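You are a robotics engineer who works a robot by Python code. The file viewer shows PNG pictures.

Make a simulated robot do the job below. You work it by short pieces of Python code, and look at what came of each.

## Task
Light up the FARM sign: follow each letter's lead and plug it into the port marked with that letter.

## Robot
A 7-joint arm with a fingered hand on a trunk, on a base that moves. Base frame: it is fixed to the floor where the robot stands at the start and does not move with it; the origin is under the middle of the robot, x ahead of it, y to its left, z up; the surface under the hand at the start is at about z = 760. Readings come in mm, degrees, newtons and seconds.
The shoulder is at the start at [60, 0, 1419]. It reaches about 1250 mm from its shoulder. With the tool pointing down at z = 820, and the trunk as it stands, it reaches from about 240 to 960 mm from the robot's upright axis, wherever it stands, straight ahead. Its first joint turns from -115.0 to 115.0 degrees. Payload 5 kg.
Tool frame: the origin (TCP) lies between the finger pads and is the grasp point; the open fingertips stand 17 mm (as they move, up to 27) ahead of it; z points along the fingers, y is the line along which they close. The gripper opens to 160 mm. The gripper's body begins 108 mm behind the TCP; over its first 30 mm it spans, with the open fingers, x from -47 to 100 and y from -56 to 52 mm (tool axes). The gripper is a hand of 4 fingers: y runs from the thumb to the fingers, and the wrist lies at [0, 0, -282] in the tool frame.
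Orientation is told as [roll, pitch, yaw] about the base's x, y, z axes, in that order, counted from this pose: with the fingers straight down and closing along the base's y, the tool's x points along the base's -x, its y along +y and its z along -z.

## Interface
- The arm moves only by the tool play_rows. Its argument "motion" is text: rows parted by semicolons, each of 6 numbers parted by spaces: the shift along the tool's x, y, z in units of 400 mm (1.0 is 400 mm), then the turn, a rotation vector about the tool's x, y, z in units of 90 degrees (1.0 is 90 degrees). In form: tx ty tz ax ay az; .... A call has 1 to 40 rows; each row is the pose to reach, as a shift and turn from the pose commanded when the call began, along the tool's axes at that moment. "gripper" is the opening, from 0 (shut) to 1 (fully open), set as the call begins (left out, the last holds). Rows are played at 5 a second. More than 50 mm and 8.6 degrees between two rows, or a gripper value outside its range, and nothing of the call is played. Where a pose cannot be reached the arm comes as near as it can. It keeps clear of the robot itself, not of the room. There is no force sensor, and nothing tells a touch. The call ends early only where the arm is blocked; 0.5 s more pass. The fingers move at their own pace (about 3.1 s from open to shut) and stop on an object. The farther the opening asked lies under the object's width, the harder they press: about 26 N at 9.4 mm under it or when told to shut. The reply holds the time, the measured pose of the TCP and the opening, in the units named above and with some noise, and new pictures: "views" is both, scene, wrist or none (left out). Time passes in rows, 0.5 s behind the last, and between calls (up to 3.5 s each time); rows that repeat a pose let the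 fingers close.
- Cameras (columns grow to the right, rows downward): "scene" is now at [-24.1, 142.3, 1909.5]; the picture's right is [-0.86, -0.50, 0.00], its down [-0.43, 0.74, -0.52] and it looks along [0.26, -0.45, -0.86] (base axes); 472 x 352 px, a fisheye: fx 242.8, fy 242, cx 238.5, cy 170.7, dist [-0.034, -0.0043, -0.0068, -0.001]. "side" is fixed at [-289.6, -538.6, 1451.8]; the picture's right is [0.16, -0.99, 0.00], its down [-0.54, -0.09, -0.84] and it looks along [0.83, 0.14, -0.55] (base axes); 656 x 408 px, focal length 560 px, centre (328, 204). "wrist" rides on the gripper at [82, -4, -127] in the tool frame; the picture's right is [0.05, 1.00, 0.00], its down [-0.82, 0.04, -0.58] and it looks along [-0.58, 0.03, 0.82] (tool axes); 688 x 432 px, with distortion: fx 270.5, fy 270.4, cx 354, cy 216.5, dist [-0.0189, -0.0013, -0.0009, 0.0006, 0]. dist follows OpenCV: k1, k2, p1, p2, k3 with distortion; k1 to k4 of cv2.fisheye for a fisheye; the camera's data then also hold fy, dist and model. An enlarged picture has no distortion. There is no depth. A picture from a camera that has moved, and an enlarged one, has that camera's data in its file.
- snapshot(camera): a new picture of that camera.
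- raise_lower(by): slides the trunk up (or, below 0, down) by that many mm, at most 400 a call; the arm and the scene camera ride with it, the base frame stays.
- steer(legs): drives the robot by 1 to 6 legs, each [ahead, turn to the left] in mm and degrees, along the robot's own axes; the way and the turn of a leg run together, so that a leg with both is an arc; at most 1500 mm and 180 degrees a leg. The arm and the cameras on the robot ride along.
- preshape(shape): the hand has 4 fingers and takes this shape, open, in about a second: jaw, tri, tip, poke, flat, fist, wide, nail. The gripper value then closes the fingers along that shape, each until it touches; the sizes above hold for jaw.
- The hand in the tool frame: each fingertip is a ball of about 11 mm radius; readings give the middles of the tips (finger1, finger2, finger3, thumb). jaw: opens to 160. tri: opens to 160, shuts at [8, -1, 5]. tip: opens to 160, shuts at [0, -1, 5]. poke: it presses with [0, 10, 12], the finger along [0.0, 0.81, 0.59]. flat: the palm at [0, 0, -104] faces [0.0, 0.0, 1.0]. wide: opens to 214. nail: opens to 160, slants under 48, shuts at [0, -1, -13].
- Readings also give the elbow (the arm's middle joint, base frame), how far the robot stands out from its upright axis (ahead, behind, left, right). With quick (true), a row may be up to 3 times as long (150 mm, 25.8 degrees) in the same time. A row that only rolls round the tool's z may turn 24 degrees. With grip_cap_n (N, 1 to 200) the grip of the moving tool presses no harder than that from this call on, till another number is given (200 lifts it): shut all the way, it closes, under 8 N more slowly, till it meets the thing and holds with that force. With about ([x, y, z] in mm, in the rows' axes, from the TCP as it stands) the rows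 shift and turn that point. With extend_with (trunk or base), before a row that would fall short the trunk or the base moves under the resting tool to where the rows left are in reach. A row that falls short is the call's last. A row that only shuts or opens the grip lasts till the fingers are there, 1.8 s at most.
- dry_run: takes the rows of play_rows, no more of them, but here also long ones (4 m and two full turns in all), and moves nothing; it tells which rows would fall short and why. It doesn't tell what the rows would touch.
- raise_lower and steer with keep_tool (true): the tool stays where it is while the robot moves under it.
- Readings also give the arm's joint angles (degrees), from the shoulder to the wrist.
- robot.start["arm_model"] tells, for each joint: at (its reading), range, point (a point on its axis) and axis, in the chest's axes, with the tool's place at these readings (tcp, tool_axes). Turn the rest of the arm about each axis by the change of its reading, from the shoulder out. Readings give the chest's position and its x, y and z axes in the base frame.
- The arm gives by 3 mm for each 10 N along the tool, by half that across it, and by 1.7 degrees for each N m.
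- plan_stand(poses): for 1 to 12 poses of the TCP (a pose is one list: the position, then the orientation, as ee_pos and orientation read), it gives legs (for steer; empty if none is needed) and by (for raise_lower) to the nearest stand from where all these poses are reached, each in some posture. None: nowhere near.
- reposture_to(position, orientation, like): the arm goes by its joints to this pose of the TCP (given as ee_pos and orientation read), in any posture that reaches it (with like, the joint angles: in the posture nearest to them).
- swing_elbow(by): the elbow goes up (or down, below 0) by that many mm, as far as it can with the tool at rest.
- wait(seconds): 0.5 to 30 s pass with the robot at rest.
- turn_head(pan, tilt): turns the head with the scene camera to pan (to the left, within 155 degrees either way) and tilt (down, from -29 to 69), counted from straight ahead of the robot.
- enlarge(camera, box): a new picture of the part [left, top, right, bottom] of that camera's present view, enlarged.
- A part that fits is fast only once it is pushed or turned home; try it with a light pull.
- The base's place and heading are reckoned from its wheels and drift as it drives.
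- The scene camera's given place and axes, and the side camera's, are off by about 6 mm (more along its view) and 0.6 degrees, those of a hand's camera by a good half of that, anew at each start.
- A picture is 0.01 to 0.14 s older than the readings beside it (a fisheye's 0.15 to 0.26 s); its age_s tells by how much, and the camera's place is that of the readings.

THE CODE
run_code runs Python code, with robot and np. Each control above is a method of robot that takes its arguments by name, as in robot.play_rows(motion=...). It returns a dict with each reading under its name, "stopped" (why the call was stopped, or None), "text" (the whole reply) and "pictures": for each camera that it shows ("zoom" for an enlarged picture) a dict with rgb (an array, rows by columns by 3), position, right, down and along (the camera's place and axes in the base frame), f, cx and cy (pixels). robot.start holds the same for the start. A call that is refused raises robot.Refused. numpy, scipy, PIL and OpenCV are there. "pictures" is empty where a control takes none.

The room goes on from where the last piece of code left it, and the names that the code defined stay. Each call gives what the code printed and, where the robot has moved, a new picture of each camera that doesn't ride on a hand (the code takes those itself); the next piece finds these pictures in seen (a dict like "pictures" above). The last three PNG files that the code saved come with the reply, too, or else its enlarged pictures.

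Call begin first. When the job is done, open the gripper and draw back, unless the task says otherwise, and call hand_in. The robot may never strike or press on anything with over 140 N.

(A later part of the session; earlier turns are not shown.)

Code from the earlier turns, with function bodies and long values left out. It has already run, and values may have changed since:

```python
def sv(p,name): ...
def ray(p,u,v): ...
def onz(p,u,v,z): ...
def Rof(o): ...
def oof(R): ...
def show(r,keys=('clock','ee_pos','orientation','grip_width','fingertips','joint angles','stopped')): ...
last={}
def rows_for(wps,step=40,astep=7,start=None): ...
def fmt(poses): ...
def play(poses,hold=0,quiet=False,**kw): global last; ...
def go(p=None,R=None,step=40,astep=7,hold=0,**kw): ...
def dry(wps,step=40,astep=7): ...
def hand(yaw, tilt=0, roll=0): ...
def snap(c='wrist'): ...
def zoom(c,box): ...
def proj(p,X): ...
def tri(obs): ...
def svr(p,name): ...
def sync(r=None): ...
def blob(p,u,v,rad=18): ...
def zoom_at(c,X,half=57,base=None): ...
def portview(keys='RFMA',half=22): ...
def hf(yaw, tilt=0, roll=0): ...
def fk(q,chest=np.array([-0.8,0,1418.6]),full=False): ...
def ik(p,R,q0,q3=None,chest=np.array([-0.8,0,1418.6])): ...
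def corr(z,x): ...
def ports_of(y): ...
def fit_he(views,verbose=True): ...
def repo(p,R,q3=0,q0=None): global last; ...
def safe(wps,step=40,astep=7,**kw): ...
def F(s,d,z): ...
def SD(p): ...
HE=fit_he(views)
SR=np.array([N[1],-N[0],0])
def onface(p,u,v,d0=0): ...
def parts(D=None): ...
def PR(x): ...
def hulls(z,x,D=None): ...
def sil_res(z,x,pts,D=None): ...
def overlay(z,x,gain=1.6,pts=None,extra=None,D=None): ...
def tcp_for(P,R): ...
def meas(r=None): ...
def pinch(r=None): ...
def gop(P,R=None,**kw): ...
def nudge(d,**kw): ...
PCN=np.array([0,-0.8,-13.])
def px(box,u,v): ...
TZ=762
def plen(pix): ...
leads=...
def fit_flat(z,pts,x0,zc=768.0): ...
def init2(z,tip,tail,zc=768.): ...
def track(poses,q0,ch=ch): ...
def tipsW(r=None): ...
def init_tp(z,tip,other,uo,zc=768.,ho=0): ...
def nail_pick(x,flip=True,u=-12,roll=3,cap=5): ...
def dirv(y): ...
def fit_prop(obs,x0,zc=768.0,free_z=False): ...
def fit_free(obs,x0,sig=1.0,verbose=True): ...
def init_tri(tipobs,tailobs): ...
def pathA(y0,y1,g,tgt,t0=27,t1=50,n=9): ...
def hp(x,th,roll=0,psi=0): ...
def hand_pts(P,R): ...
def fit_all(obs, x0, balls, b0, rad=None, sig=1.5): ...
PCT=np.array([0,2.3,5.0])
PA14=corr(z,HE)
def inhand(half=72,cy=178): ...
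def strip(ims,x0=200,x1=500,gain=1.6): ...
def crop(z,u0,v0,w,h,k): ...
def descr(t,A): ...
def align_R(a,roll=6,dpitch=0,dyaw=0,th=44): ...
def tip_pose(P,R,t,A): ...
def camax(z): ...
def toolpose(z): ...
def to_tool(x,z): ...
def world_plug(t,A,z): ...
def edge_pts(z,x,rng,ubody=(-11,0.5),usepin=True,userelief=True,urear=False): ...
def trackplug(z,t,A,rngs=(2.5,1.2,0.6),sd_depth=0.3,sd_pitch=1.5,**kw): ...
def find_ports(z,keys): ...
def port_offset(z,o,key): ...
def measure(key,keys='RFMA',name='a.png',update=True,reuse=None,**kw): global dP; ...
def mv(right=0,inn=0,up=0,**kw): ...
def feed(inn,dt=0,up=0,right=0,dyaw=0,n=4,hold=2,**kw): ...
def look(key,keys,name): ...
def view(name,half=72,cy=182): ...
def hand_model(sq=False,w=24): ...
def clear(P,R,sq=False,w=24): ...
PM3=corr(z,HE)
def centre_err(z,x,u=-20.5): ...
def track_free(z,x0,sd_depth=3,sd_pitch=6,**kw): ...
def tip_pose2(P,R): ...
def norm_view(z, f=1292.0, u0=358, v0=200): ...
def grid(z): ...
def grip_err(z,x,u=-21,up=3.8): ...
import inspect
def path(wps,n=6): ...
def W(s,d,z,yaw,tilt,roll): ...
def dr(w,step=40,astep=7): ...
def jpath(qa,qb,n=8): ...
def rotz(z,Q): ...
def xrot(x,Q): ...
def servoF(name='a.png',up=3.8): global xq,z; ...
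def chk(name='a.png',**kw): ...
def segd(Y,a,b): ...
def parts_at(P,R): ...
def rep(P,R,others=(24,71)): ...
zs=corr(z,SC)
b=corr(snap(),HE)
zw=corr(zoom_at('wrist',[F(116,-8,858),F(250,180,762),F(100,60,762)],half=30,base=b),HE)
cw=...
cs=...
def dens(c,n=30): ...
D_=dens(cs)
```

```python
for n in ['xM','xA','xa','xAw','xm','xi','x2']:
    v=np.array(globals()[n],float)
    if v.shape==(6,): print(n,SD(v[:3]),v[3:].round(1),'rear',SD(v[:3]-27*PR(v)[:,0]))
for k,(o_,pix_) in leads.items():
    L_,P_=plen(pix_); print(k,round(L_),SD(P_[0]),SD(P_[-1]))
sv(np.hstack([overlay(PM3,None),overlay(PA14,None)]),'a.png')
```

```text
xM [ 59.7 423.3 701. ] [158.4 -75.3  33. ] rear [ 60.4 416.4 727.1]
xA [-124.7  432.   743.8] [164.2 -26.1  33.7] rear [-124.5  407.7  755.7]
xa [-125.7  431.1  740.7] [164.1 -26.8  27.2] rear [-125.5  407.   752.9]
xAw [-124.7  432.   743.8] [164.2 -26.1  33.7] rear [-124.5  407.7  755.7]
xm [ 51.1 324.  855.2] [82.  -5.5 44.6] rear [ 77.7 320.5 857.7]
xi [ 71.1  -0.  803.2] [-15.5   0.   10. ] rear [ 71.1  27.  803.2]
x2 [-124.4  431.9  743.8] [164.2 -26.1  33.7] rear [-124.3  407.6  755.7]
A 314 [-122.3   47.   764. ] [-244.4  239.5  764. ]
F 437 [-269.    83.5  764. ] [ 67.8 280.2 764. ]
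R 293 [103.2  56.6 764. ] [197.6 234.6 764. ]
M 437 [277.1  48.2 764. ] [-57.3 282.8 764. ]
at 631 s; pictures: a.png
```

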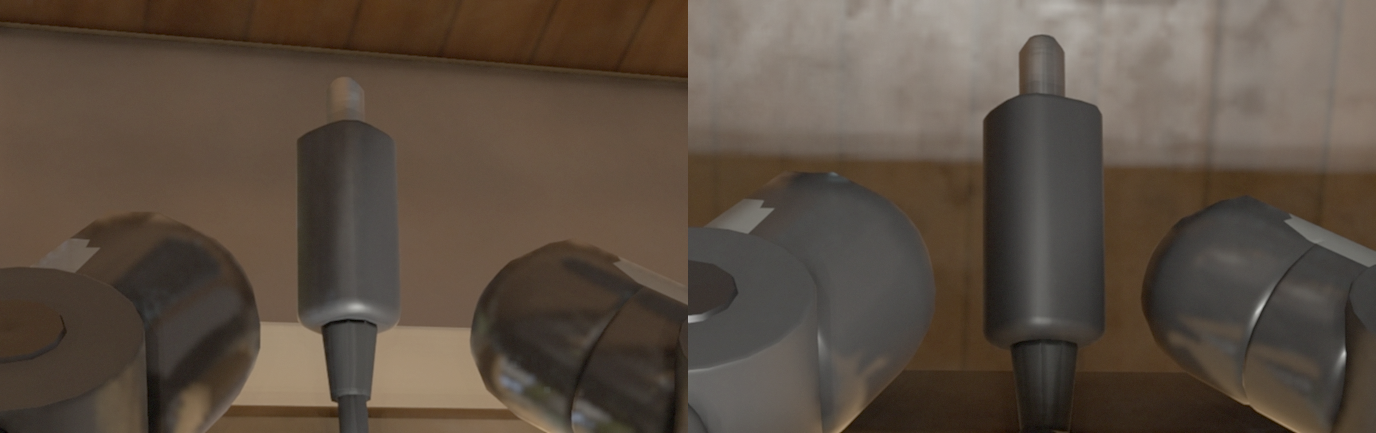

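```python
for cz in (1406,1256):
  ch_=np.array([0,0,cz])
  for q3 in (-30,-45):
    PC=PCN.copy()
    wn=[W(197,260,768,160,0,3),W(280,255,800,200,-5,3),W(395,238,760,240,-15,3)]
    PC=PCT.copy()
    wt=[W(388,238,756,240,20,6),W(380,238,830,235,25,6),W(290,270,860,190,35,6),W(190,280,860,140,42,6),W(90,260,860,80,44,6),W(0,200,860,30,46,10),W(-71,130,848,-15.5,47,17),W(-71,22,808,-15.5,56,17)]
    q,e=ik(*wn[0],np.array([40,80,q3,90,-110,-35,-10.]),q3,ch_)
    print(cz,q3,q,e); print(track(path(wn+wt,5),q,ch_)[4::5].astype(int))
PC=PCN.copy()
```

```text
1406 -30 [  43.3   83.9  -30.    86.  -108.9  -34.6   -5.1] 0.0
[[  51   84  -30   76 -120  -42  -39]
 [  72  109  -30   10 -140  -75  -51]
 [  49   91  -30   61 -160  -28  -37]
 [  46   83  -30   70 -171  -27  -24]
 [  42   84  -30   66 -177  -54   24]
 [  47   89  -30   56 -159  -82   56]
 [  50   83  -30   78 -122  -80   80]
 [  40   80  -30  109  -71  -76   81]
 [   5   86  -30  123   -4  -72  105]
 [   5   92  -30  107    1  -70  106]]
1406 -45 [ 33.3  91.6 -45.   86.  -92.3 -47.9  -8.9] 0.0
[[  43   90  -45   76 -102  -52  -44]
 [  71  110  -45   10 -124  -76  -52]
 [  43   96  -45   61 -132  -33  -52]
 [  38   89  -45   70 -140  -31  -43]
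 [  35   90  -45   66 -156  -56   13]
 [  41   94  -45   56 -143  -86   49]
 [  41   90  -45   78 -108  -90   75]
 [  27   90  -45  109  -60  -93   89]
 [ -14  101  -45  123    0  -73  133]
 [ -11  105  -45  107    8  -69  130]]
1256 -30 [  43.1   67.6  -30.    97.1 -121.2  -35.7    0.3] 0.0
[[  51   68  -30   86 -129  -44  -35]
 [  64   86  -30   46 -137  -69  -62]
 [  47   76  -30   75 -162  -30  -41]
 [  45   69  -30   80 -175  -31  -26]
 [  41   70  -30   76 -182  -57   22]
 [  45   74  -30   68 -164  -84   54]
 [  49   68  -30   88 -129  -82   83]
 [  42   61  -30  119  -82  -72   86]
 [  10   64  -30  135  -13  -67   97]
 [   8   73  -30  121   -9  -69  102]]
1256 -45 [  32.9   75.   -45.    97.1 -104.8  -47.7   -7.4] 0.0
[[  42   75  -45   86 -112  -54  -43]
 [  59   89  -45   46 -121  -75  -66]
 [  40   81  -45   75 -136  -35  -57]
 [  37   75  -45   80 -148  -34  -45]
 [  33   75  -45   76 -164  -58   11]
 [  38   79  -45   68 -150  -88   46]
 [  40   74  -45   88 -118  -92   76]
 [  29   70  -45  119  -75  -87   89]
 [  -5   75  -45  135  -14  -72  118]
 [  -7   84  -45  121   -6  -71  122]]
at 631 s; pictures: none, as the robot has not moved
```

```python
safe([(F(60,400,1000),hf(-15,20,0))],gripper=24/160,grip_cap_n=200,hold=6)
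r=repo(F(120,400,960),hf(160,0,3),q3=-38,q0=[38,65,-38,115,-95,-38,-25])
r=robot.raise_lower(by=-150,keep_tool=True); show(r,('ee_pos','orientation','joint angles','chest position','stopped','grip_width'))
ch=np.array(r['chest position'])
gop(F(199,262,TZ+55),hf(160,0,3),hold=4)
b=corr(snap(),HE); z=corr(zoom_at('wrist',F(199,262,768),half=70,base=b),HE); sv(overlay(z,None),'a.png'); PR1=z
```

```text
t 634.0 pos [244.4, -421.1, 999.8] ori [-0.1, 20.0, 165.0] err [ 0.1  0.1 -0.2] 0.1 w 29.6 q [20.8, 77.1, -61.0, 137.4, -64.9, -77.6, 122.5]
like [  38.7   59.8  -38.   121.7 -100.2  -35.   -29.1] 0.0
clock: 639.9 | ee_pos: [226.9, -480.3, 960.4] | orientation: [3.0, 0.2, -20.2] | joint angles: [38.0, 59.8, -38.9, 121.9, -100.5, -35.6, -28.5] | chest position: [-0.3, -0.0, 1401.8] | stopped: None
ee_pos: [227.2, -480.5, 960.5] | orientation: [3.0, 0.2, -20.3] | joint angles: [28.5, 46.8, -52.9, 125.3, -119.0, -43.8, -14.7] | chest position: [0.2, -0.8, 1253.3] | stopped: None | grip_width: 24.4
t 644.8 pos [337.9, -594.7, 803.6] ori [3.0, 0.2, -20.3] err [-1.8 -1.6 -0.3] 0.36 w 24.4 q [34.6, 68.4, -43.2, 99.0, -112.6, -46.3, -4.0]
at 645 s; pictures: scene, side, a.png
```

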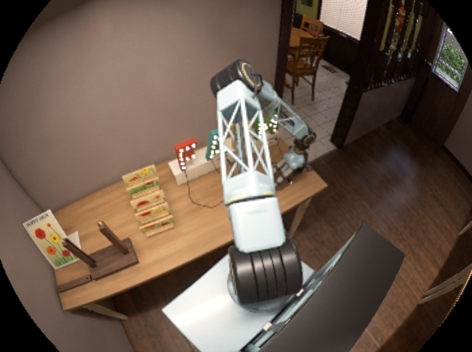

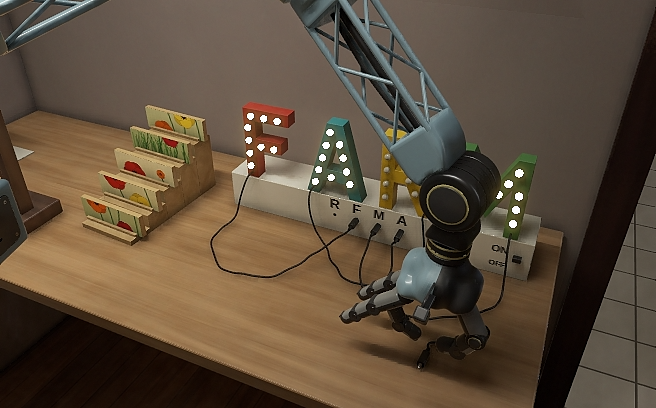

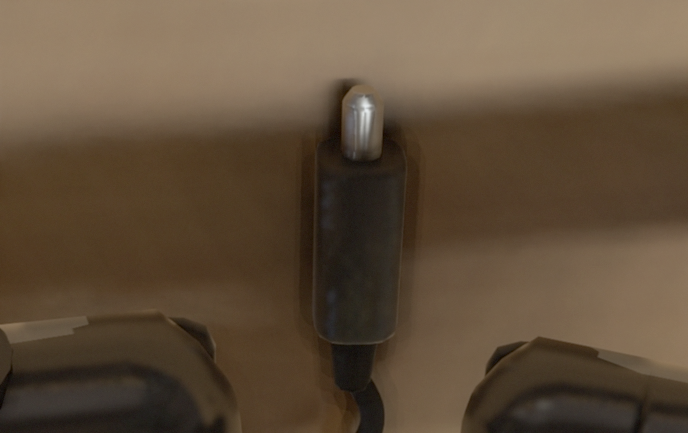

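```python
xR=init_tp(PR1,(363,87),(354,343),-27,ho=6); print(xR,SD(xR[:3]))
sv(overlay(PR1,xR),'a.png')
```

```text
len 36.0 expected 36.5
[ 331.98543279 -587.04394688  768.          160.25150109    0.            0.        ] [196.3 271.1 768. ]
at 645 s; pictures: a.png
```

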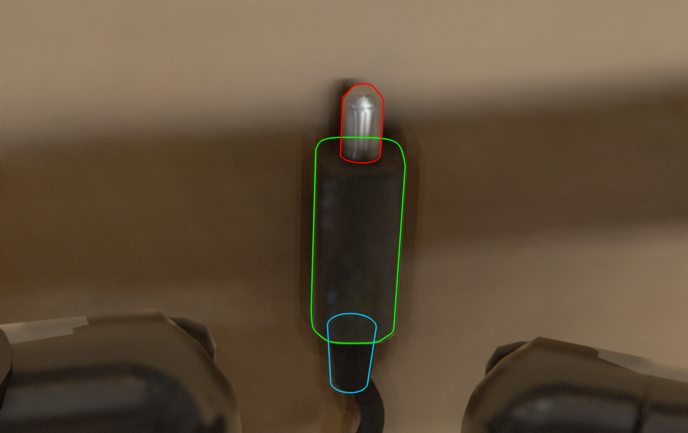

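```python
nail_pick(xR)
sv(overlay(inhand(cy=198),None),'a.png')
```

```text
t 647.8 pos [341.8, -592.7, 761.0] ori [2.8, -0.1, -19.5] err [-1.1 -0.5  0.6] 0.33 w 24.4 q [35.6, 71.6, -40.7, 97.5, -109.6, -43.8, -6.0]
pinch [ 342.2 -591.6  774.1] [ 343.3 -591.1  768. ]
t 650.4 pos [342.4, -592.4, 762.6] ori [3.7, 0.1, -19.8] err [-0.5 -0.2  2.2] 0.71 w 6.6 q [36.0, 71.7, -40.9, 97.0, -110.4, -45.1, -5.3]
clock: 650.4 | ee_pos: [342.4, -592.4, 762.6] | orientation: [3.7, 0.1, -19.8] | grip_width: 6.6 | fingertips: [[29.9, 105.2, -0.2], [0.5, 12.9, -11.8], [-30.1, 105.3, -0.1], [0.8, -17.1, -13.6]] | joint angles: [36.0, 71.7, -40.9, 97.0, -110.4, -45.1, -5.3] | stopped: None
t 651.7 pos [342.4, -593.9, 793.7] ori [3.0, 0.0, -19.7] err [-0.5 -1.7  1.3] 0.05 w 6.6 q [34.5, 69.2, -42.7, 98.8, -111.6, -45.8, -4.8]
clock: 651.7 | ee_pos: [342.4, -593.9, 793.7] | orientation: [3.0, 0.0, -19.7] | grip_width: 6.6 | fingertips: [[29.9, 101.5, 2.1], [0.5, 12.9, -11.8], [-30.1, 101.4, 2.0], [0.1, -17.6, -13.7]] | joint angles: [34.5, 69.2, -42.7, 98.8, -111.6, -45.8, -4.8] | stopped: None
at 652 s; pictures: scene, side, a.png
```

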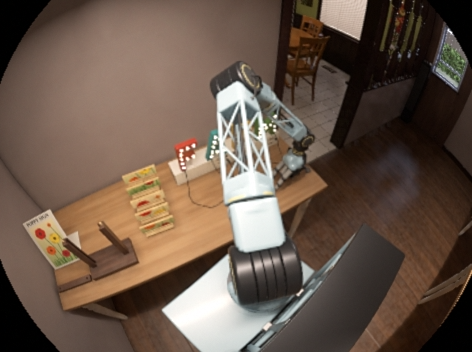

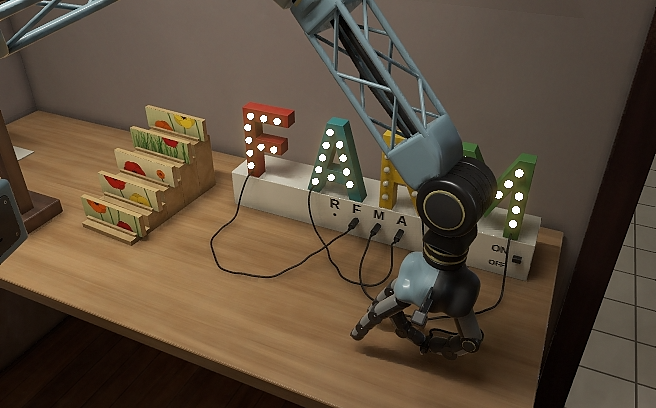

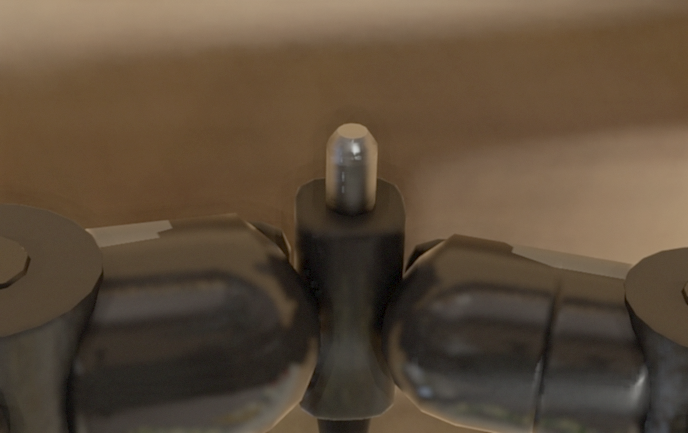

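```python
safe([W(270,255,806,195,-3,4),W(345,238,806,238,-8,4)],step=15,astep=5,hold=3)
b=corr(snap(),HE); sv(overlay(b,None,extra=[F(368,d,TZ) for d in range(100,400,50)]),'a.png')
h=inhand(cy=198); sv(overlay(h,None),'b.png')
```

```text
t 655.7 pos [325.7, -737.8, 792.0] ori [4.1, -8.0, 57.2] err [-0.2  0.3 -1. ] 0.24 w 6.5 q [52.8, 75.7, -35.6, 68.0, -133.1, -59.3, -64.7]
at 656 s; pictures: scene, side, a.png, b.png
```

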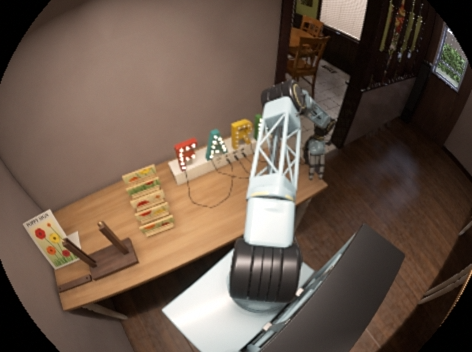

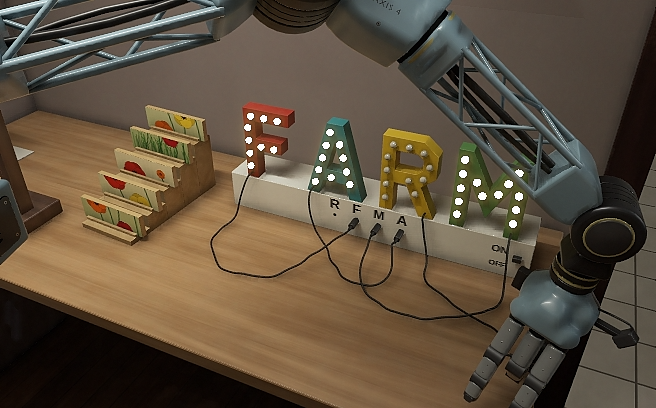

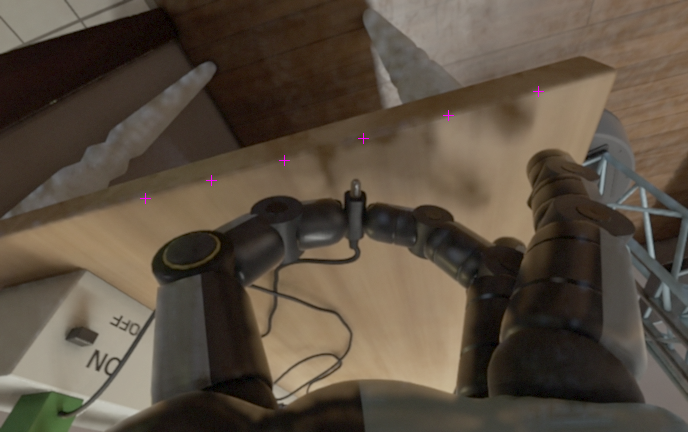

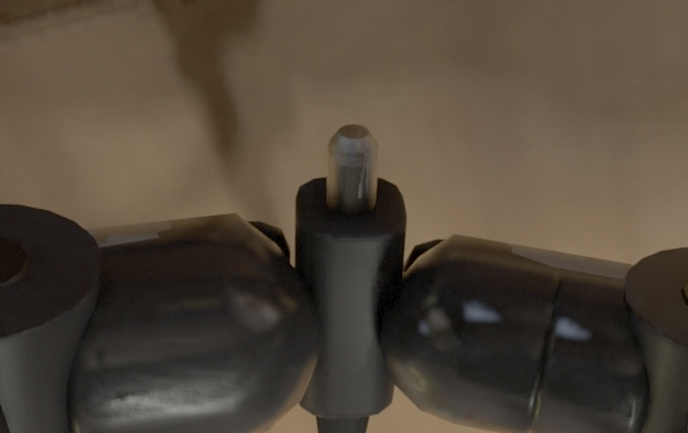

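```python
ze=corr(zoom('wrist',[240,70,480,220]),HE)
sv(overlay(ze,None,gain=1.3,extra=[F(368,d,z_) for d in range(150,350,25) for z_ in (TZ,732)]),'a.png')
p_,R_=toolpose(h)
x_=np.array([*(p_+R_@np.array([11,1.8,-12])),238,8,0])
ph={'b':[(296,215),(297,250),(405,215),(404,250),(325,178),(385,184),(345,418),(303,400),(391,400)],'p':[(328,160),(378,160),(352,124)]}
xh=fit_free([(h,ph)],x_)[0]; print(xh.round(1),SD(xh[:3])); tN,AN=to_tool(xh,h); descr(tN,AN)
sv(overlay(h,xh,pts=ph),'b.png')
```

```text
res [ 0.1 -0.1 -0.   0.   0.3 -0.2  0.3 -0.3 -0.2  0.1  0.1  0.   0. ] off []
[ 320.4 -746.8  794.8  237.7   -7.9    3.6] [353.3 239.6 794.8]
front [10.8  1.3 -4.2] tip [20.3  1.3 -4.2] theta -0.1 psi 0.5 pinch along/off -10.8 [-0.   0.4 -8.8]
at 656 s; pictures: a.png, b.png
```

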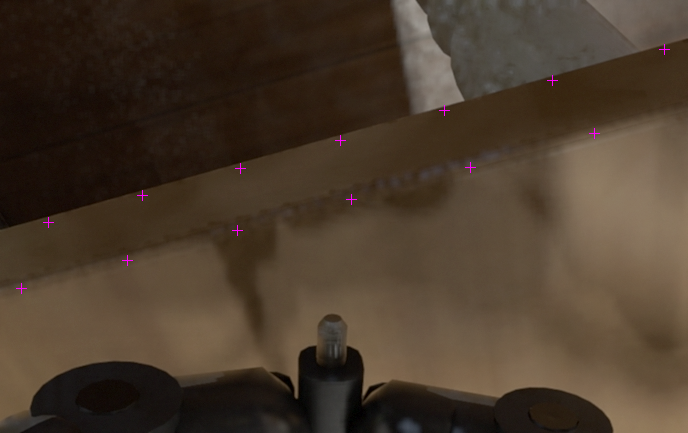

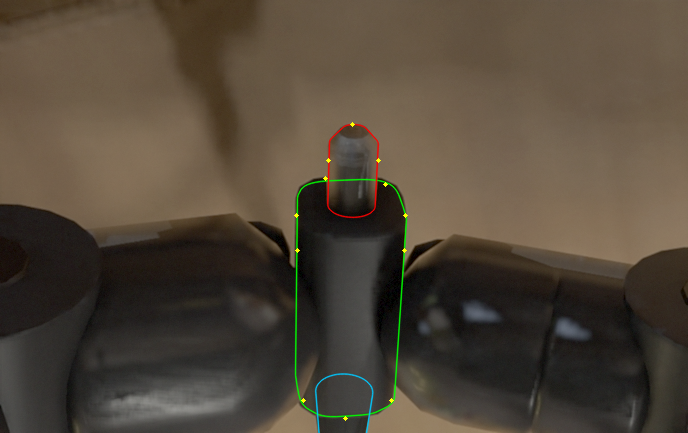

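```python
Rr=hf(250,-17,13)
rear_t=tN-27*AN[:,0]-np.array([1.5,1.0,-1.3])*0
def at_rear(P,R): return (np.array(P)-R@rear_t,R)
tgt=at_rear(F(380,238,761),Rr)
for nm,v in (('idleR',[-30,101,2]),('idleF',[30,101,2]),('f2',[0,13,-12]),('th',[0,-17,-13.6])): print(nm,SD(tgt[0]+Rr@np.array(v)))
safe([at_rear(F(381,238,790),Rr),at_rear(F(381,238,772),Rr)],step=12,astep=4,hold=3)
b=corr(snap(),HE); sv(overlay(b,None,extra=[F(368,d,TZ) for d in range(100,400,50)]),'a.png')
h=inhand(half=100,cy=215); sv(overlay(h,world_plug(tN,AN,h),extra=[F(368,d,TZ) for d in range(200,280,10)]),'b.png')
```

```text
idleR [357.4 333.8 781.6]
idleF [414.3 342.2 764.5]
f2 [396.9 249.8 766.3]
th [399.7 220.4 761. ]
t 658.2 pos [310.1, -787.6, 762.4] ori [13.5, -16.5, 66.1] err [ 0.8 -0.5 -0.8] 0.09 w 0.0 q [64.6, 93.8, -37.9, 26.4, -140.8, -86.8, -59.4]
at 658 s; pictures: scene, side, a.png, b.png
```

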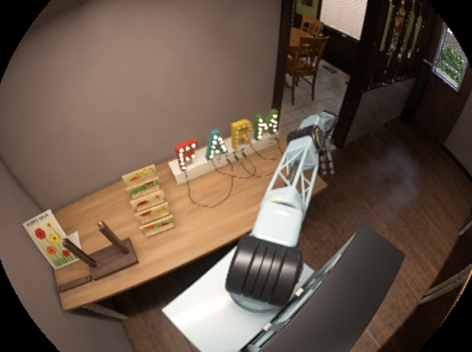

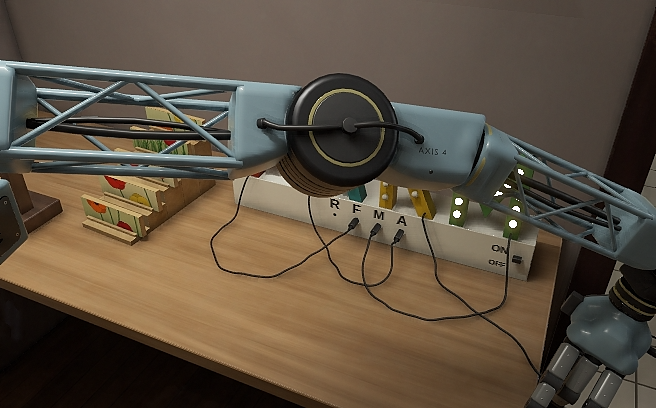

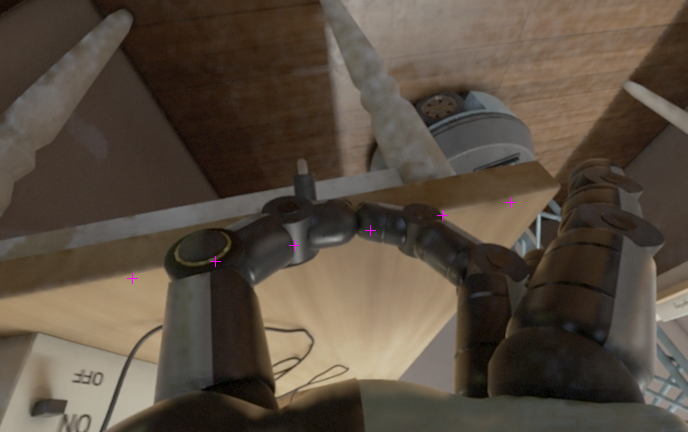

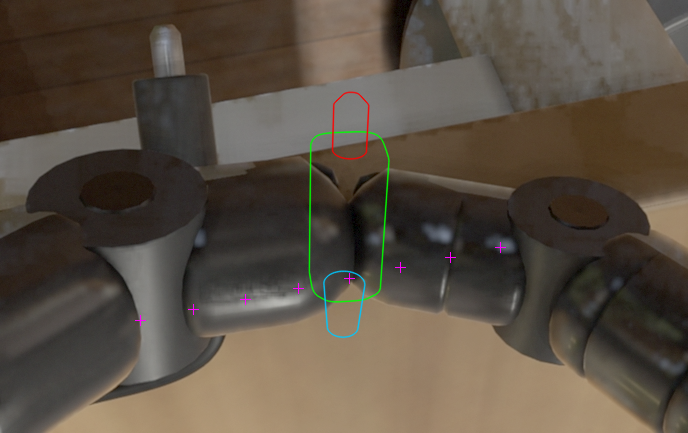

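```python
nudge([0,0,35],step=10)
safe([W(385,210,815,245,-10,8)],hold=8,gripper=60/160,grip_cap_n=200)
b=corr(snap(),HE); sv(overlay(b,None,extra=[F(368,d,TZ) for d in range(100,400,50)]),'a.png')
PR2=corr(zoom_at('wrist',F(388,205,745),half=80,base=b),HE); sv(overlay(PR2,None),'b.png')
```

```text
t 659.6 pos [309.7, -788.0, 796.9] ori [13.5, -16.5, 66.1] err [ 0.4 -0.9 -1.3] 0.09 w 0.0 q [63.1, 90.0, -38.5, 31.4, -140.7, -86.8, -61.1]
t 661.6 pos [341.7, -784.3, 801.4] ori [8.0, -9.8, 63.6] err [ 0.3 -1.2 -0.7] 0.16 w 59.5 q [56.7, 83.8, -37.8, 47.5, -137.7, -72.0, -61.5]
at 662 s; pictures: scene, side, a.png, b.png
```

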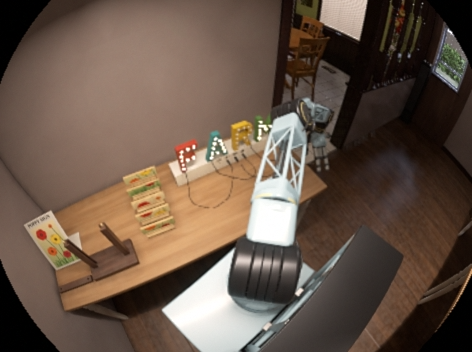

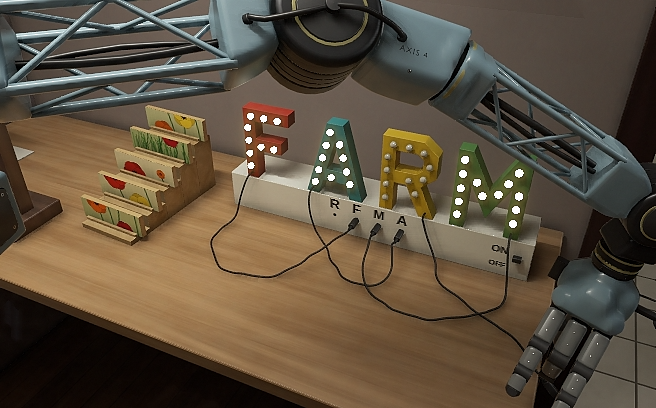

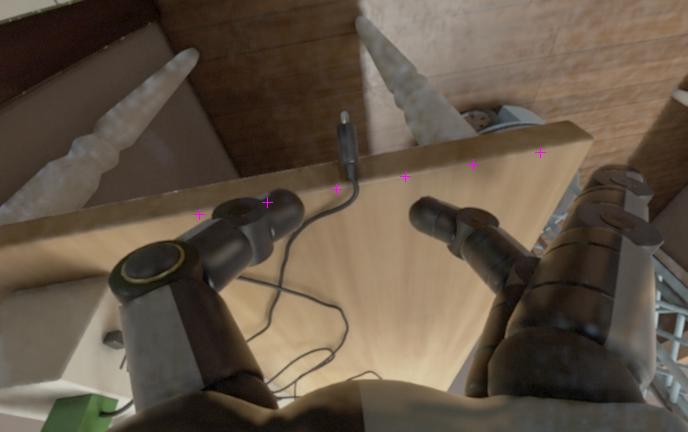

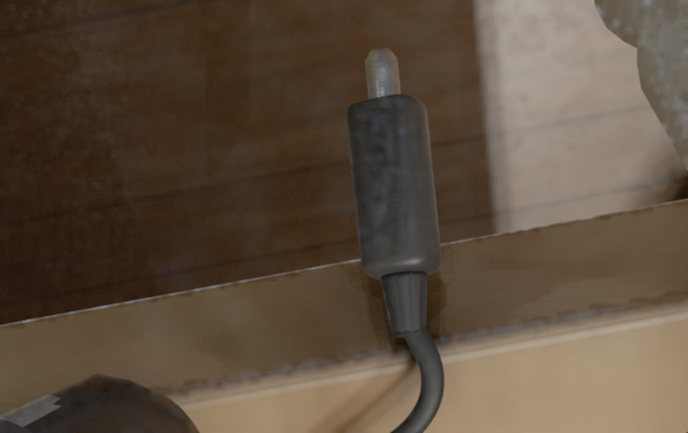

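```python
safe([W(385,230,870,245,0,8)])
r=robot.preshape(shape='tip'); PC=PCT.copy()
safe([W(395,275,815,225,0,8)],hold=5)
b=corr(snap(),HE); PR3=corr(zoom_at('wrist',F(392,212,742),half=65,base=b),HE)
safe([W(395,160,815,275,0,8)],hold=5)
b=corr(snap(),HE); PR4=corr(zoom_at('wrist',F(392,212,742),half=65,base=b),HE)
sv(overlay(PR3,None),'a.png'); sv(overlay(PR4,None),'b.png')
```

```text
t 662.5 pos [319.5, -779.5, 855.5] ori [7.8, 0.0, 64.8] err [-1.6  0.3 -1.4] 0.28 w 59.5 q [49.3, 75.1, -41.9, 64.7, -138.4, -60.2, -65.6]
t 665.2 pos [277.7, -779.3, 819.2] ori [8.2, 0.0, 45.1] err [ 0.5  0.2 -0.4] 0.22 w 159.5 q [52.0, 78.6, -43.7, 64.2, -133.4, -61.3, -51.4]
t 667.9 pos [389.1, -808.6, 819.4] ori [7.8, 0.0, 95.1] err [ 0.2 -0.7 -0.2] 0.22 w 159.5 q [49.1, 82.0, -41.2, 52.1, -140.1, -60.0, -86.5]
at 668 s; pictures: scene, side, a.png, b.png
```

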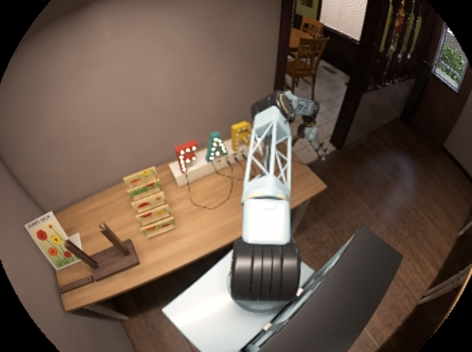

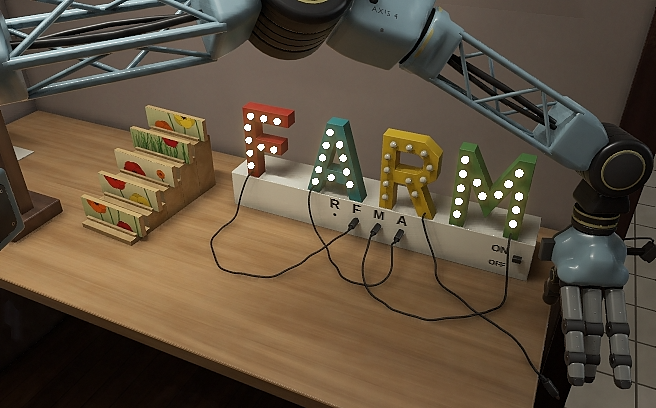

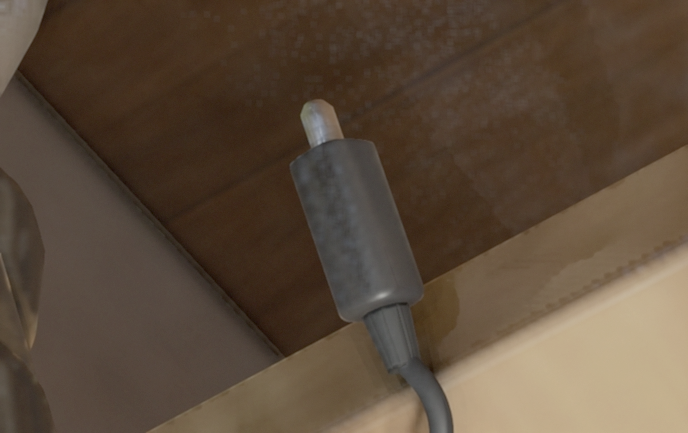

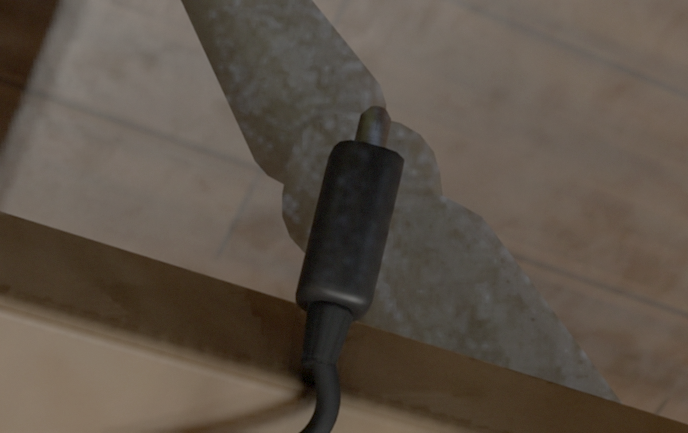

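```python
x0=init_tri([(PR2,381,48),(PR3,314,100),(PR4,377,107)],[(PR2,408,334),(PR3,403,368),(PR4,321,360)]); print(x0,SD(x0[:3]))
p2={'b':[(348,115),(354,190),(362,262),(426,112),(433,190),(440,262),(400,95)],'p':[(366,70),(398,68),(381,48)]}
p3={'b':[(290,167),(314,240),(338,310),(377,153),(400,222),(423,290),(350,139)],'p':[(302,120),(336,115),(314,100)]}
p4={'b':[(329,158),(312,230),(297,295),(403,160),(388,230),(373,300),(350,141)],'p':[(358,125),(390,127),(377,107)]}
xs=fit_free([(PR3,p3),(PR4,p4),(PR2,p2)],x0)
for x in xs: print(x.round(1),SD(x[:3]),SD(x[:3]-27*PR(x)[:,0]))
sv(np.hstack([overlay(PR3,xs[0],pts=p3)[:,220:500],overlay(PR4,xs[1],pts=p4)[:,220:500],overlay(PR2,xs[2],pts=p2)[:,220:500]]),'a.png')
xR=np.mean(xs,0); aR=PR(xR)[:,0]; g=xR[:3]-21*aR+4*PR([0,0,0,xR[3],xR[4],0])[:,2]
ch=np.array(last['chest position'])
for roll in (6,12,19,25):
    R=hp(xR,48,roll,3); print(roll,clear(g,R),clear(g,R,True),ik(tcp_for(g,R),R,np.array(last['joint angles']),-38,ch))
```

```text
len 47.0 [0.77, 0.58, 0.4] [0.49, 0.84, 0.6]
[ 332.18020711 -798.78542771  734.65356491  247.87702456  -45.44359745    0.        ] [400.3 214.3 734.7]
res [ 0.  -0.1 -0.2 -0.1 -0.2 -0.  -0.   0.  -0.  -0.1 -0.  -0.2 -0.3 -0.  -0.2 -0.1  0.  -0.  -0.1  0.  -0.3  0.  -0.1  0.  -0.1 -0.2  0.  -0.1 -0.
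  0.   0.2 -0.   0.3 -0.2 -0.2] off [ 0.6 -0.1  1.1 -0.8]
[ 333.  -798.2  734.7  248.2  -44.2  -21. ] [399.5 213.7 734.7] [380.3 211.6 753.5]
[ 332.4 -798.4  734.7  248.2  -44.2  -21. ] [399.9 214.2 734.7] [380.6 212.1 753.5]
[ 331.8 -798.3  734.3  248.2  -44.2  -21. ] [399.9 214.9 734.3] [380.7 212.8 753.1]
6 {'thumb': 8.5, 'f2': 5.1, 'idleR': 10.0, 'idleF': 36.1} {'thumb': 8.5, 'f2': 5.1, 'idleR': -8.4, 'idleF': 32.2} (array([  50.1,   82.7,  -38. ,   60.1, -138.5,  -50.9,  -67.4]), np.float64(0.0))
12 {'thumb': 6.1, 'f2': 9.1, 'idleR': 19.1, 'idleF': 48.3} {'thumb': 6.1, 'f2': 9.1, 'idleR': -0.9, 'idleF': 40.6} (array([  50.2,   84.2,  -38. ,   56.2, -144. ,  -54.3,  -66.5]), np.float64(0.0))
19 {'thumb': 1.4, 'f2': 11.2, 'idleR': 29.5, 'idleF': 61.9} {'thumb': 1.4, 'f2': 11.2, 'idleR': 7.9, 'idleF': 50.8} (array([  50.3,   86.1,  -38. ,   51.6, -149.7,  -58.4,  -66.2]), np.float64(0.0))
25 {'thumb': -2.4, 'f2': 12.7, 'idleR': 38.6, 'idleF': 70.9} {'thumb': -2.4, 'f2': 12.7, 'idleR': 15.7, 'idleF': 59.3} (array([  50.4,   87.8,  -38. ,   47.6, -154.2,  -62. ,  -66.5]), np.float64(0.0))
at 668 s; pictures: a.png
```

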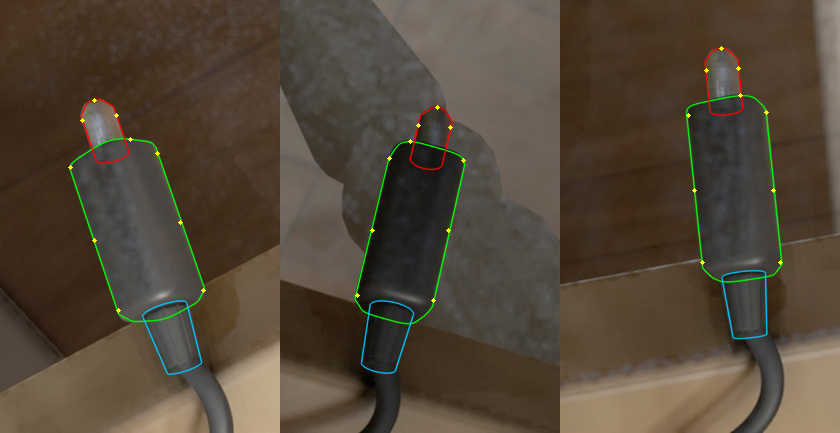

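```python
for th in (44,47,50):
  for roll in (13,16,19):
    for psi in (1,3,5):
        R=hp(xR,th,roll,psi); c=clear(g,R,False,22); c2=clear(g,R,True,10); print(th,roll,psi,c['thumb'],c['f2'],c2['idleR'],end=' | ')
    print()
RGR=hp(xR,47,17,3)
safe([W(400,212,830,250,0,10)],hold=8,gripper=24/160,grip_cap_n=200)
nR=PR([0,0,0,xR[3],xR[4],0])[:,2]
gop(g-25*RGR[:,2]+8*SR,RGR,hold=4)
b=corr(snap(),HE); z=corr(zoom_at('wrist',xR[:3]-10*aR,half=70,base=b),HE)
x,pts=track_free(z,xR,ubody=(-22,0.5),sd_pitch=1.5); print(x.round(1),SD(x[:3]))
sv(np.hstack([overlay(z,xR)[:,150:550],overlay(z,x,pts=pts)[:,150:550]]),'a.png')
```

```text
44 13 1 5.6 10.0 0.1 | 44 13 3 6.8 9.5 2.5 | 44 13 5 7.4 9.0 4.9 | 
44 16 1 3.8 10.7 3.9 | 44 16 3 5.0 10.2 6.3 | 44 16 5 6.3 9.7 8.7 | 
44 19 1 1.9 11.4 7.6 | 44 19 3 3.2 10.9 10.0 | 44 19 5 4.5 10.5 12.3 | 
47 13 1 4.6 10.1 -1.5 | 47 13 3 5.8 9.5 0.9 | 47 13 5 6.9 8.9 3.3 | 
47 16 1 2.7 10.8 2.3 | 47 16 3 3.9 10.3 4.7 | 47 16 5 5.2 9.8 7.1 | 
47 19 1 0.8 11.5 6.0 | 47 19 3 2.1 11.0 8.4 | 47 19 5 3.2 10.6 10.8 | 
50 13 1 3.7 9.9 -3.1 | 50 13 3 4.6 9.3 -0.7 | 50 13 5 5.9 8.8 1.7 | 
50 16 1 1.5 10.9 0.7 | 50 16 3 2.8 10.3 3.1 | 50 16 5 3.9 9.7 5.5 | 
50 19 1 -0.2 11.6 4.4 | 50 19 3 0.7 11.1 6.8 | 50 19 5 2.0 10.7 9.2 | 
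t 670.8 pos [337.8, -799.9, 834.2] ori [10.2, -0.2, 70.1] err [ 0.4  0.3 -0.3] 0.3 w 28.9 q [49.6, 81.7, -45.7, 54.5, -136.8, -65.2, -66.6]
t 672.2 pos [343.4, -794.7, 779.9] ori [14.2, 1.4, 78.6] err [-0.9  1.3 -0.7] 0.34 w 24.6 q [48.1, 86.9, -46.6, 51.3, -139.0, -62.6, -69.8]
n 102 med res 0.02171514876244463
[ 333.2 -797.5  734.9 -111.8  -44.7  -24.2] [398.8 213.7 734.9]
at 672 s; pictures: scene, side, a.png
```

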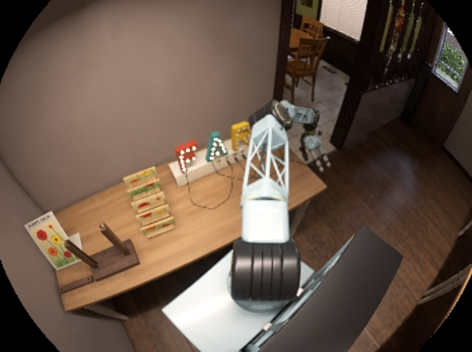

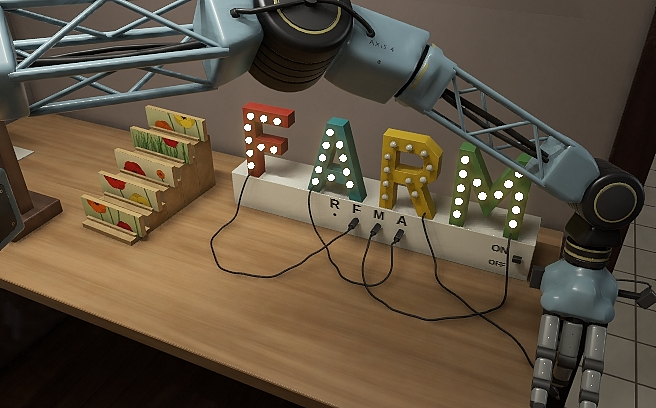

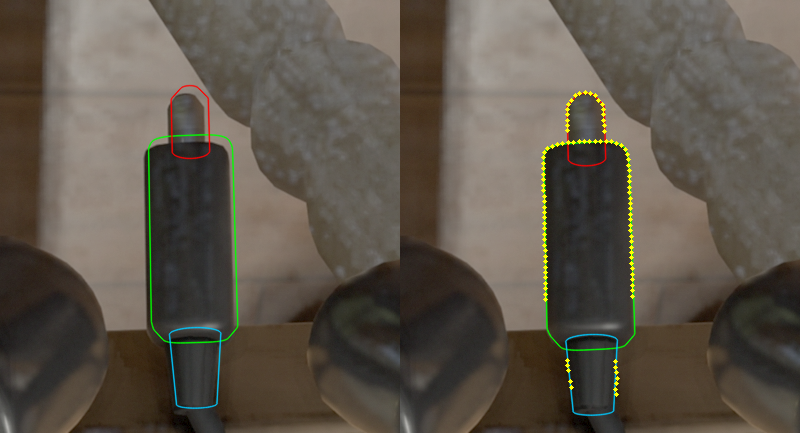

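```python
xR=x.copy(); RGR=hp(xR,46,16,3.5)
go(R=RGR,hold=0,quiet=True)
def servoR(name='a.png',up=3.8):
    global xR,z
    z=inhand(cy=198)
    xR,pts=track_free(z,xR,ubody=(-17,0.5),sd_pitch=1.0,userelief=False); print(xR.round(1))
    e=grip_err(z,xR,u=-21,up=up); print('move',e.round(1))
    sv(np.hstack([overlay(z,None)[:,150:550],overlay(z,xR,pts=pts)[:,150:550]]),name); return e
aR=PR(xR)[:,0]; upv=np.cross(RGR[:,1],aR); upv/=np.linalg.norm(upv); print(upv)
gop(xR[:3]-21*aR+upv*11,RGR,step=8,hold=4)
e=servoR()
nudge(e,step=3,hold=4); e=servoR('b.png')
```

```text
[ 0.00591459 -0.7302481   0.68315644]
t 674.4 pos [342.0, -793.0, 761.4] ori [14.0, -0.2, 77.3] err [-0.1 -0.6 -0.1] 0.31 w 24.6 q [49.6, 88.8, -46.1, 48.6, -138.3, -64.1, -68.7]
n 80 med res 0.01904228997104113
[ 332.7 -797.3  734.8 -112.2  -45.   -24.2]
pinch vs plug: along -22.0  toolY -0.8  up 12.4
front [ 8.5  2.3 27.6] tip [15.2  1.8 34.3] theta 45.4 psi 3.2 pinch along/off -22.1 [ 6.9 -1.3 -6.9]
move [-1.1  5.8 -6.4]
t 675.9 pos [340.6, -787.0, 755.0] ori [14.0, -0.2, 77.3] err [-0.4 -0.3 -0.1] 0.31 w 24.6 q [49.0, 88.8, -45.9, 50.1, -137.9, -63.0, -69.1]
n 80 med res 0.015452387426559834
[ 333.1 -796.9  734.9 -112.1  -45.1  -24.1]
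pinch vs plug: along -20.6  toolY 0.3  up 3.1
front [14.   1.3 20.1] tip [20.7  0.8 26.8] theta 45.6 psi 3.3 pinch along/off -20.6 [ 0.4 -0.2 -0.4]
move [ 0.4 -0.3  0.7]
at 676 s; pictures: scene, side, a.png, b.png
```

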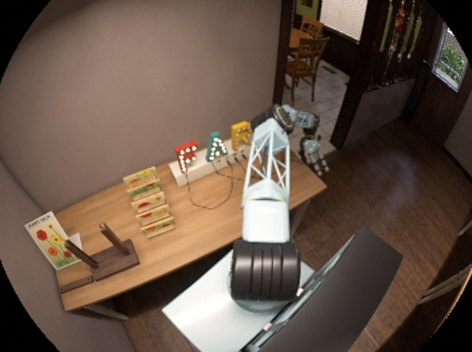

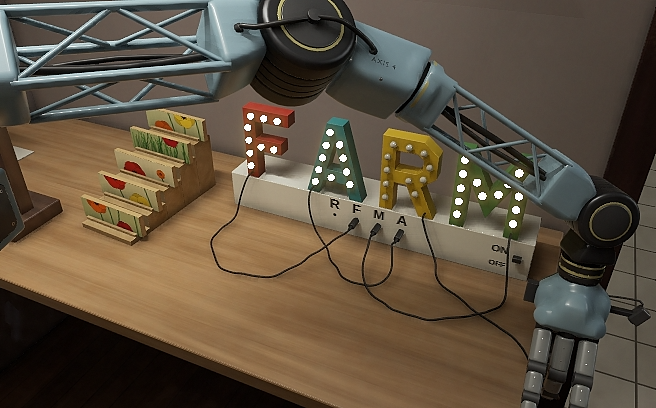

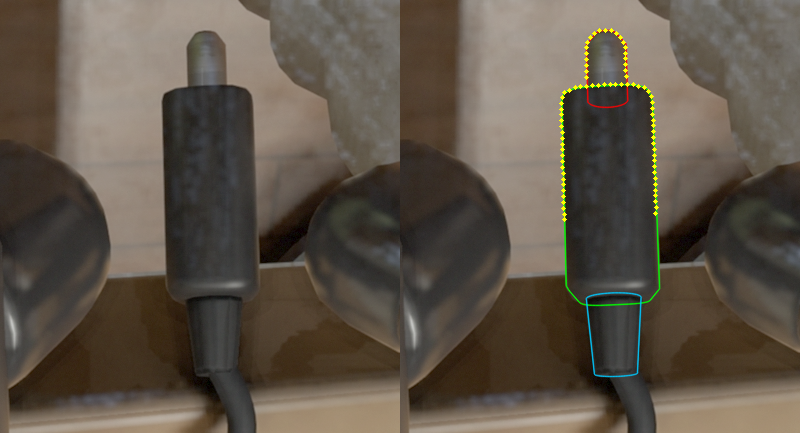

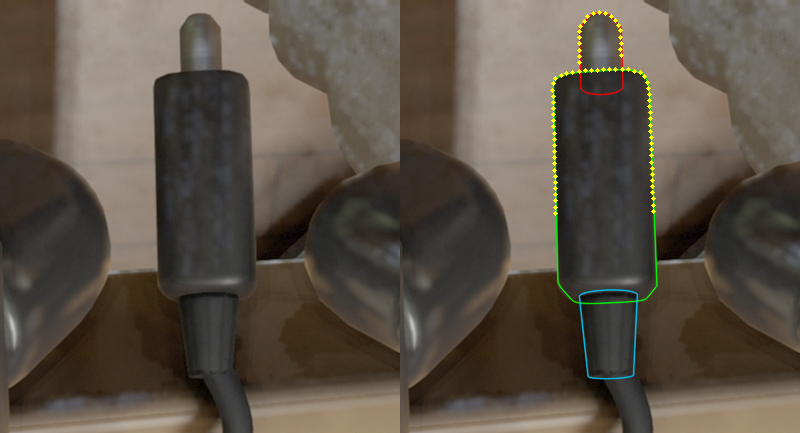

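```python
nudge(e,hold=3); e=servoR()
if np.linalg.norm(e)>0.8:
    nudge(e*0.8,hold=3); e=servoR()
go(hold=7,gripper=0,grip_cap_n=5)
e=servoR('b.png'); print(last['fingertips'])
```

```text
t 676.8 pos [340.6, -786.9, 755.0] ori [14.0, -0.2, 77.3] err [-0.8  0.  -0.8] 0.31 w 24.6 q [49.0, 88.8, -45.9, 50.1, -137.9, -63.0, -69.1]
n 80 med res 0.012807276284395881
[ 333.1 -796.9  734.8 -112.2  -45.1  -24.2]
pinch vs plug: along -20.6  toolY 0.3  up 3.2
front [14.   1.3 20.2] tip [20.6  0.8 26.9] theta 45.6 psi 3.3 pinch along/off -20.6 [ 0.4 -0.2 -0.4]
move [ 0.4 -0.3  0.6]
t 679.7 pos [340.6, -787.0, 755.0] ori [14.0, -0.2, 77.3] err [-0.8 -0.1 -0.8] 0.31 w 9.5 q [49.0, 88.8, -45.9, 50.1, -137.9, -63.0, -69.1]
n 74 med res 0.01889869145614164
[ 334.5 -796.8  734.6 -111.7  -45.7  -22.3]
pinch vs plug: along -20.4  toolY 1.5  up 3.3
front [13.6 -0.  20.1] tip [20.2 -0.7 26.9] theta 46.1 psi 3.8 pinch along/off -20.4 [ 0.5  1.  -0.4]
move [ 1.6 -0.3  0.5]
[[30.8, 102.1, 1.1], [-0.3, 12.9, 5.6], [-29.6, 102.7, 2.1], [-0.6, -17.7, 4.2]]
at 680 s; pictures: scene, side, a.png, b.png
```

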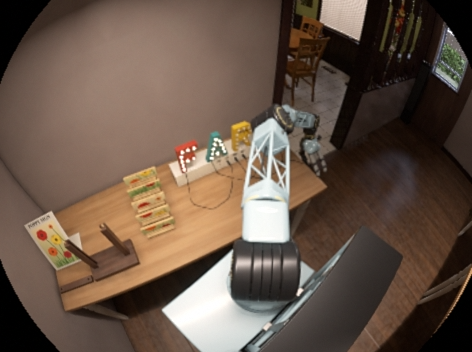

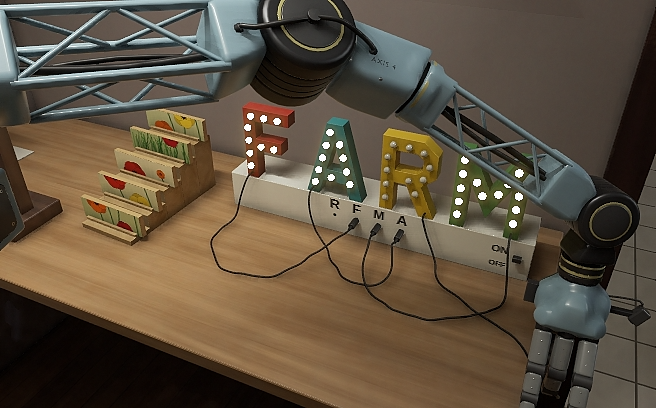

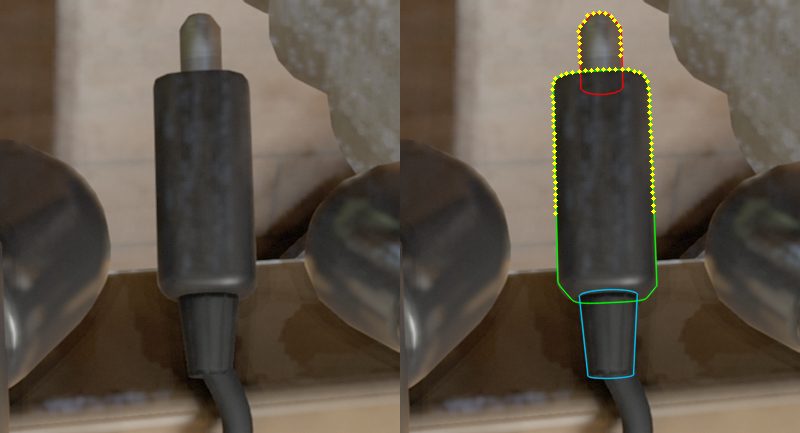

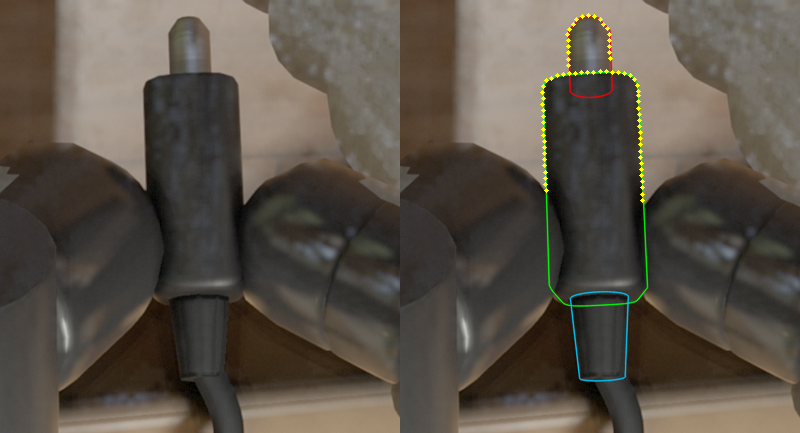

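```python
go(hold=6,gripper=22/160)
e=servoR(up=4.2)
nudge(upv*4,hold=2); nudge(-upv*4+e+np.array([-0.4,0,-0.4]),hold=4); e=servoR(up=4.2)
```

```text
t 682.1 pos [340.6, -786.9, 755.0] ori [14.0, -0.2, 77.3] err [-0.8  0.  -0.8] 0.31 w 20.6 q [49.0, 88.8, -45.9, 50.1, -137.9, -63.0, -69.1]
n 79 med res 0.016194412641902557
[ 333.7 -797.5  735.6 -113.2  -44.8  -23.6]
pinch vs plug: along -20.3  toolY 1.1  up 2.3
front [14.4  0.8 19.2] tip [21.1  0.4 26. ] theta 45.5 psi 2.5 pinch along/off -20.3 [-0.2  0.6  0.3]
move [ 1.3 -1.1  1.6]
t 682.8 pos [340.3, -790.1, 757.1] ori [14.0, -0.2, 77.3] err [-1.1 -0.2 -1.4] 0.31 w 20.6 q [49.3, 88.9, -46.0, 49.3, -138.1, -63.5, -68.9]
t 683.9 pos [341.4, -787.9, 756.9] ori [14.0, -0.2, 77.3] err [-0.9  0.2 -0. ] 0.31 w 20.6 q [49.1, 88.8, -46.0, 49.8, -138.0, -63.3, -69.0]
n 79 med res 0.011136459285332795
[ 333.1 -797.2  736.  -113.2  -44.7  -23.7]
pinch vs plug: along -21.1  toolY -0.1  up 4.2
front [13.7  1.9 21.1] tip [20.4  1.5 27.9] theta 45.4 psi 2.5 pinch along/off -21.1 [ 1.1 -0.6 -1.1]
move [-0.1 -0.1 -0. ]
at 684 s; pictures: scene, side, a.png
```

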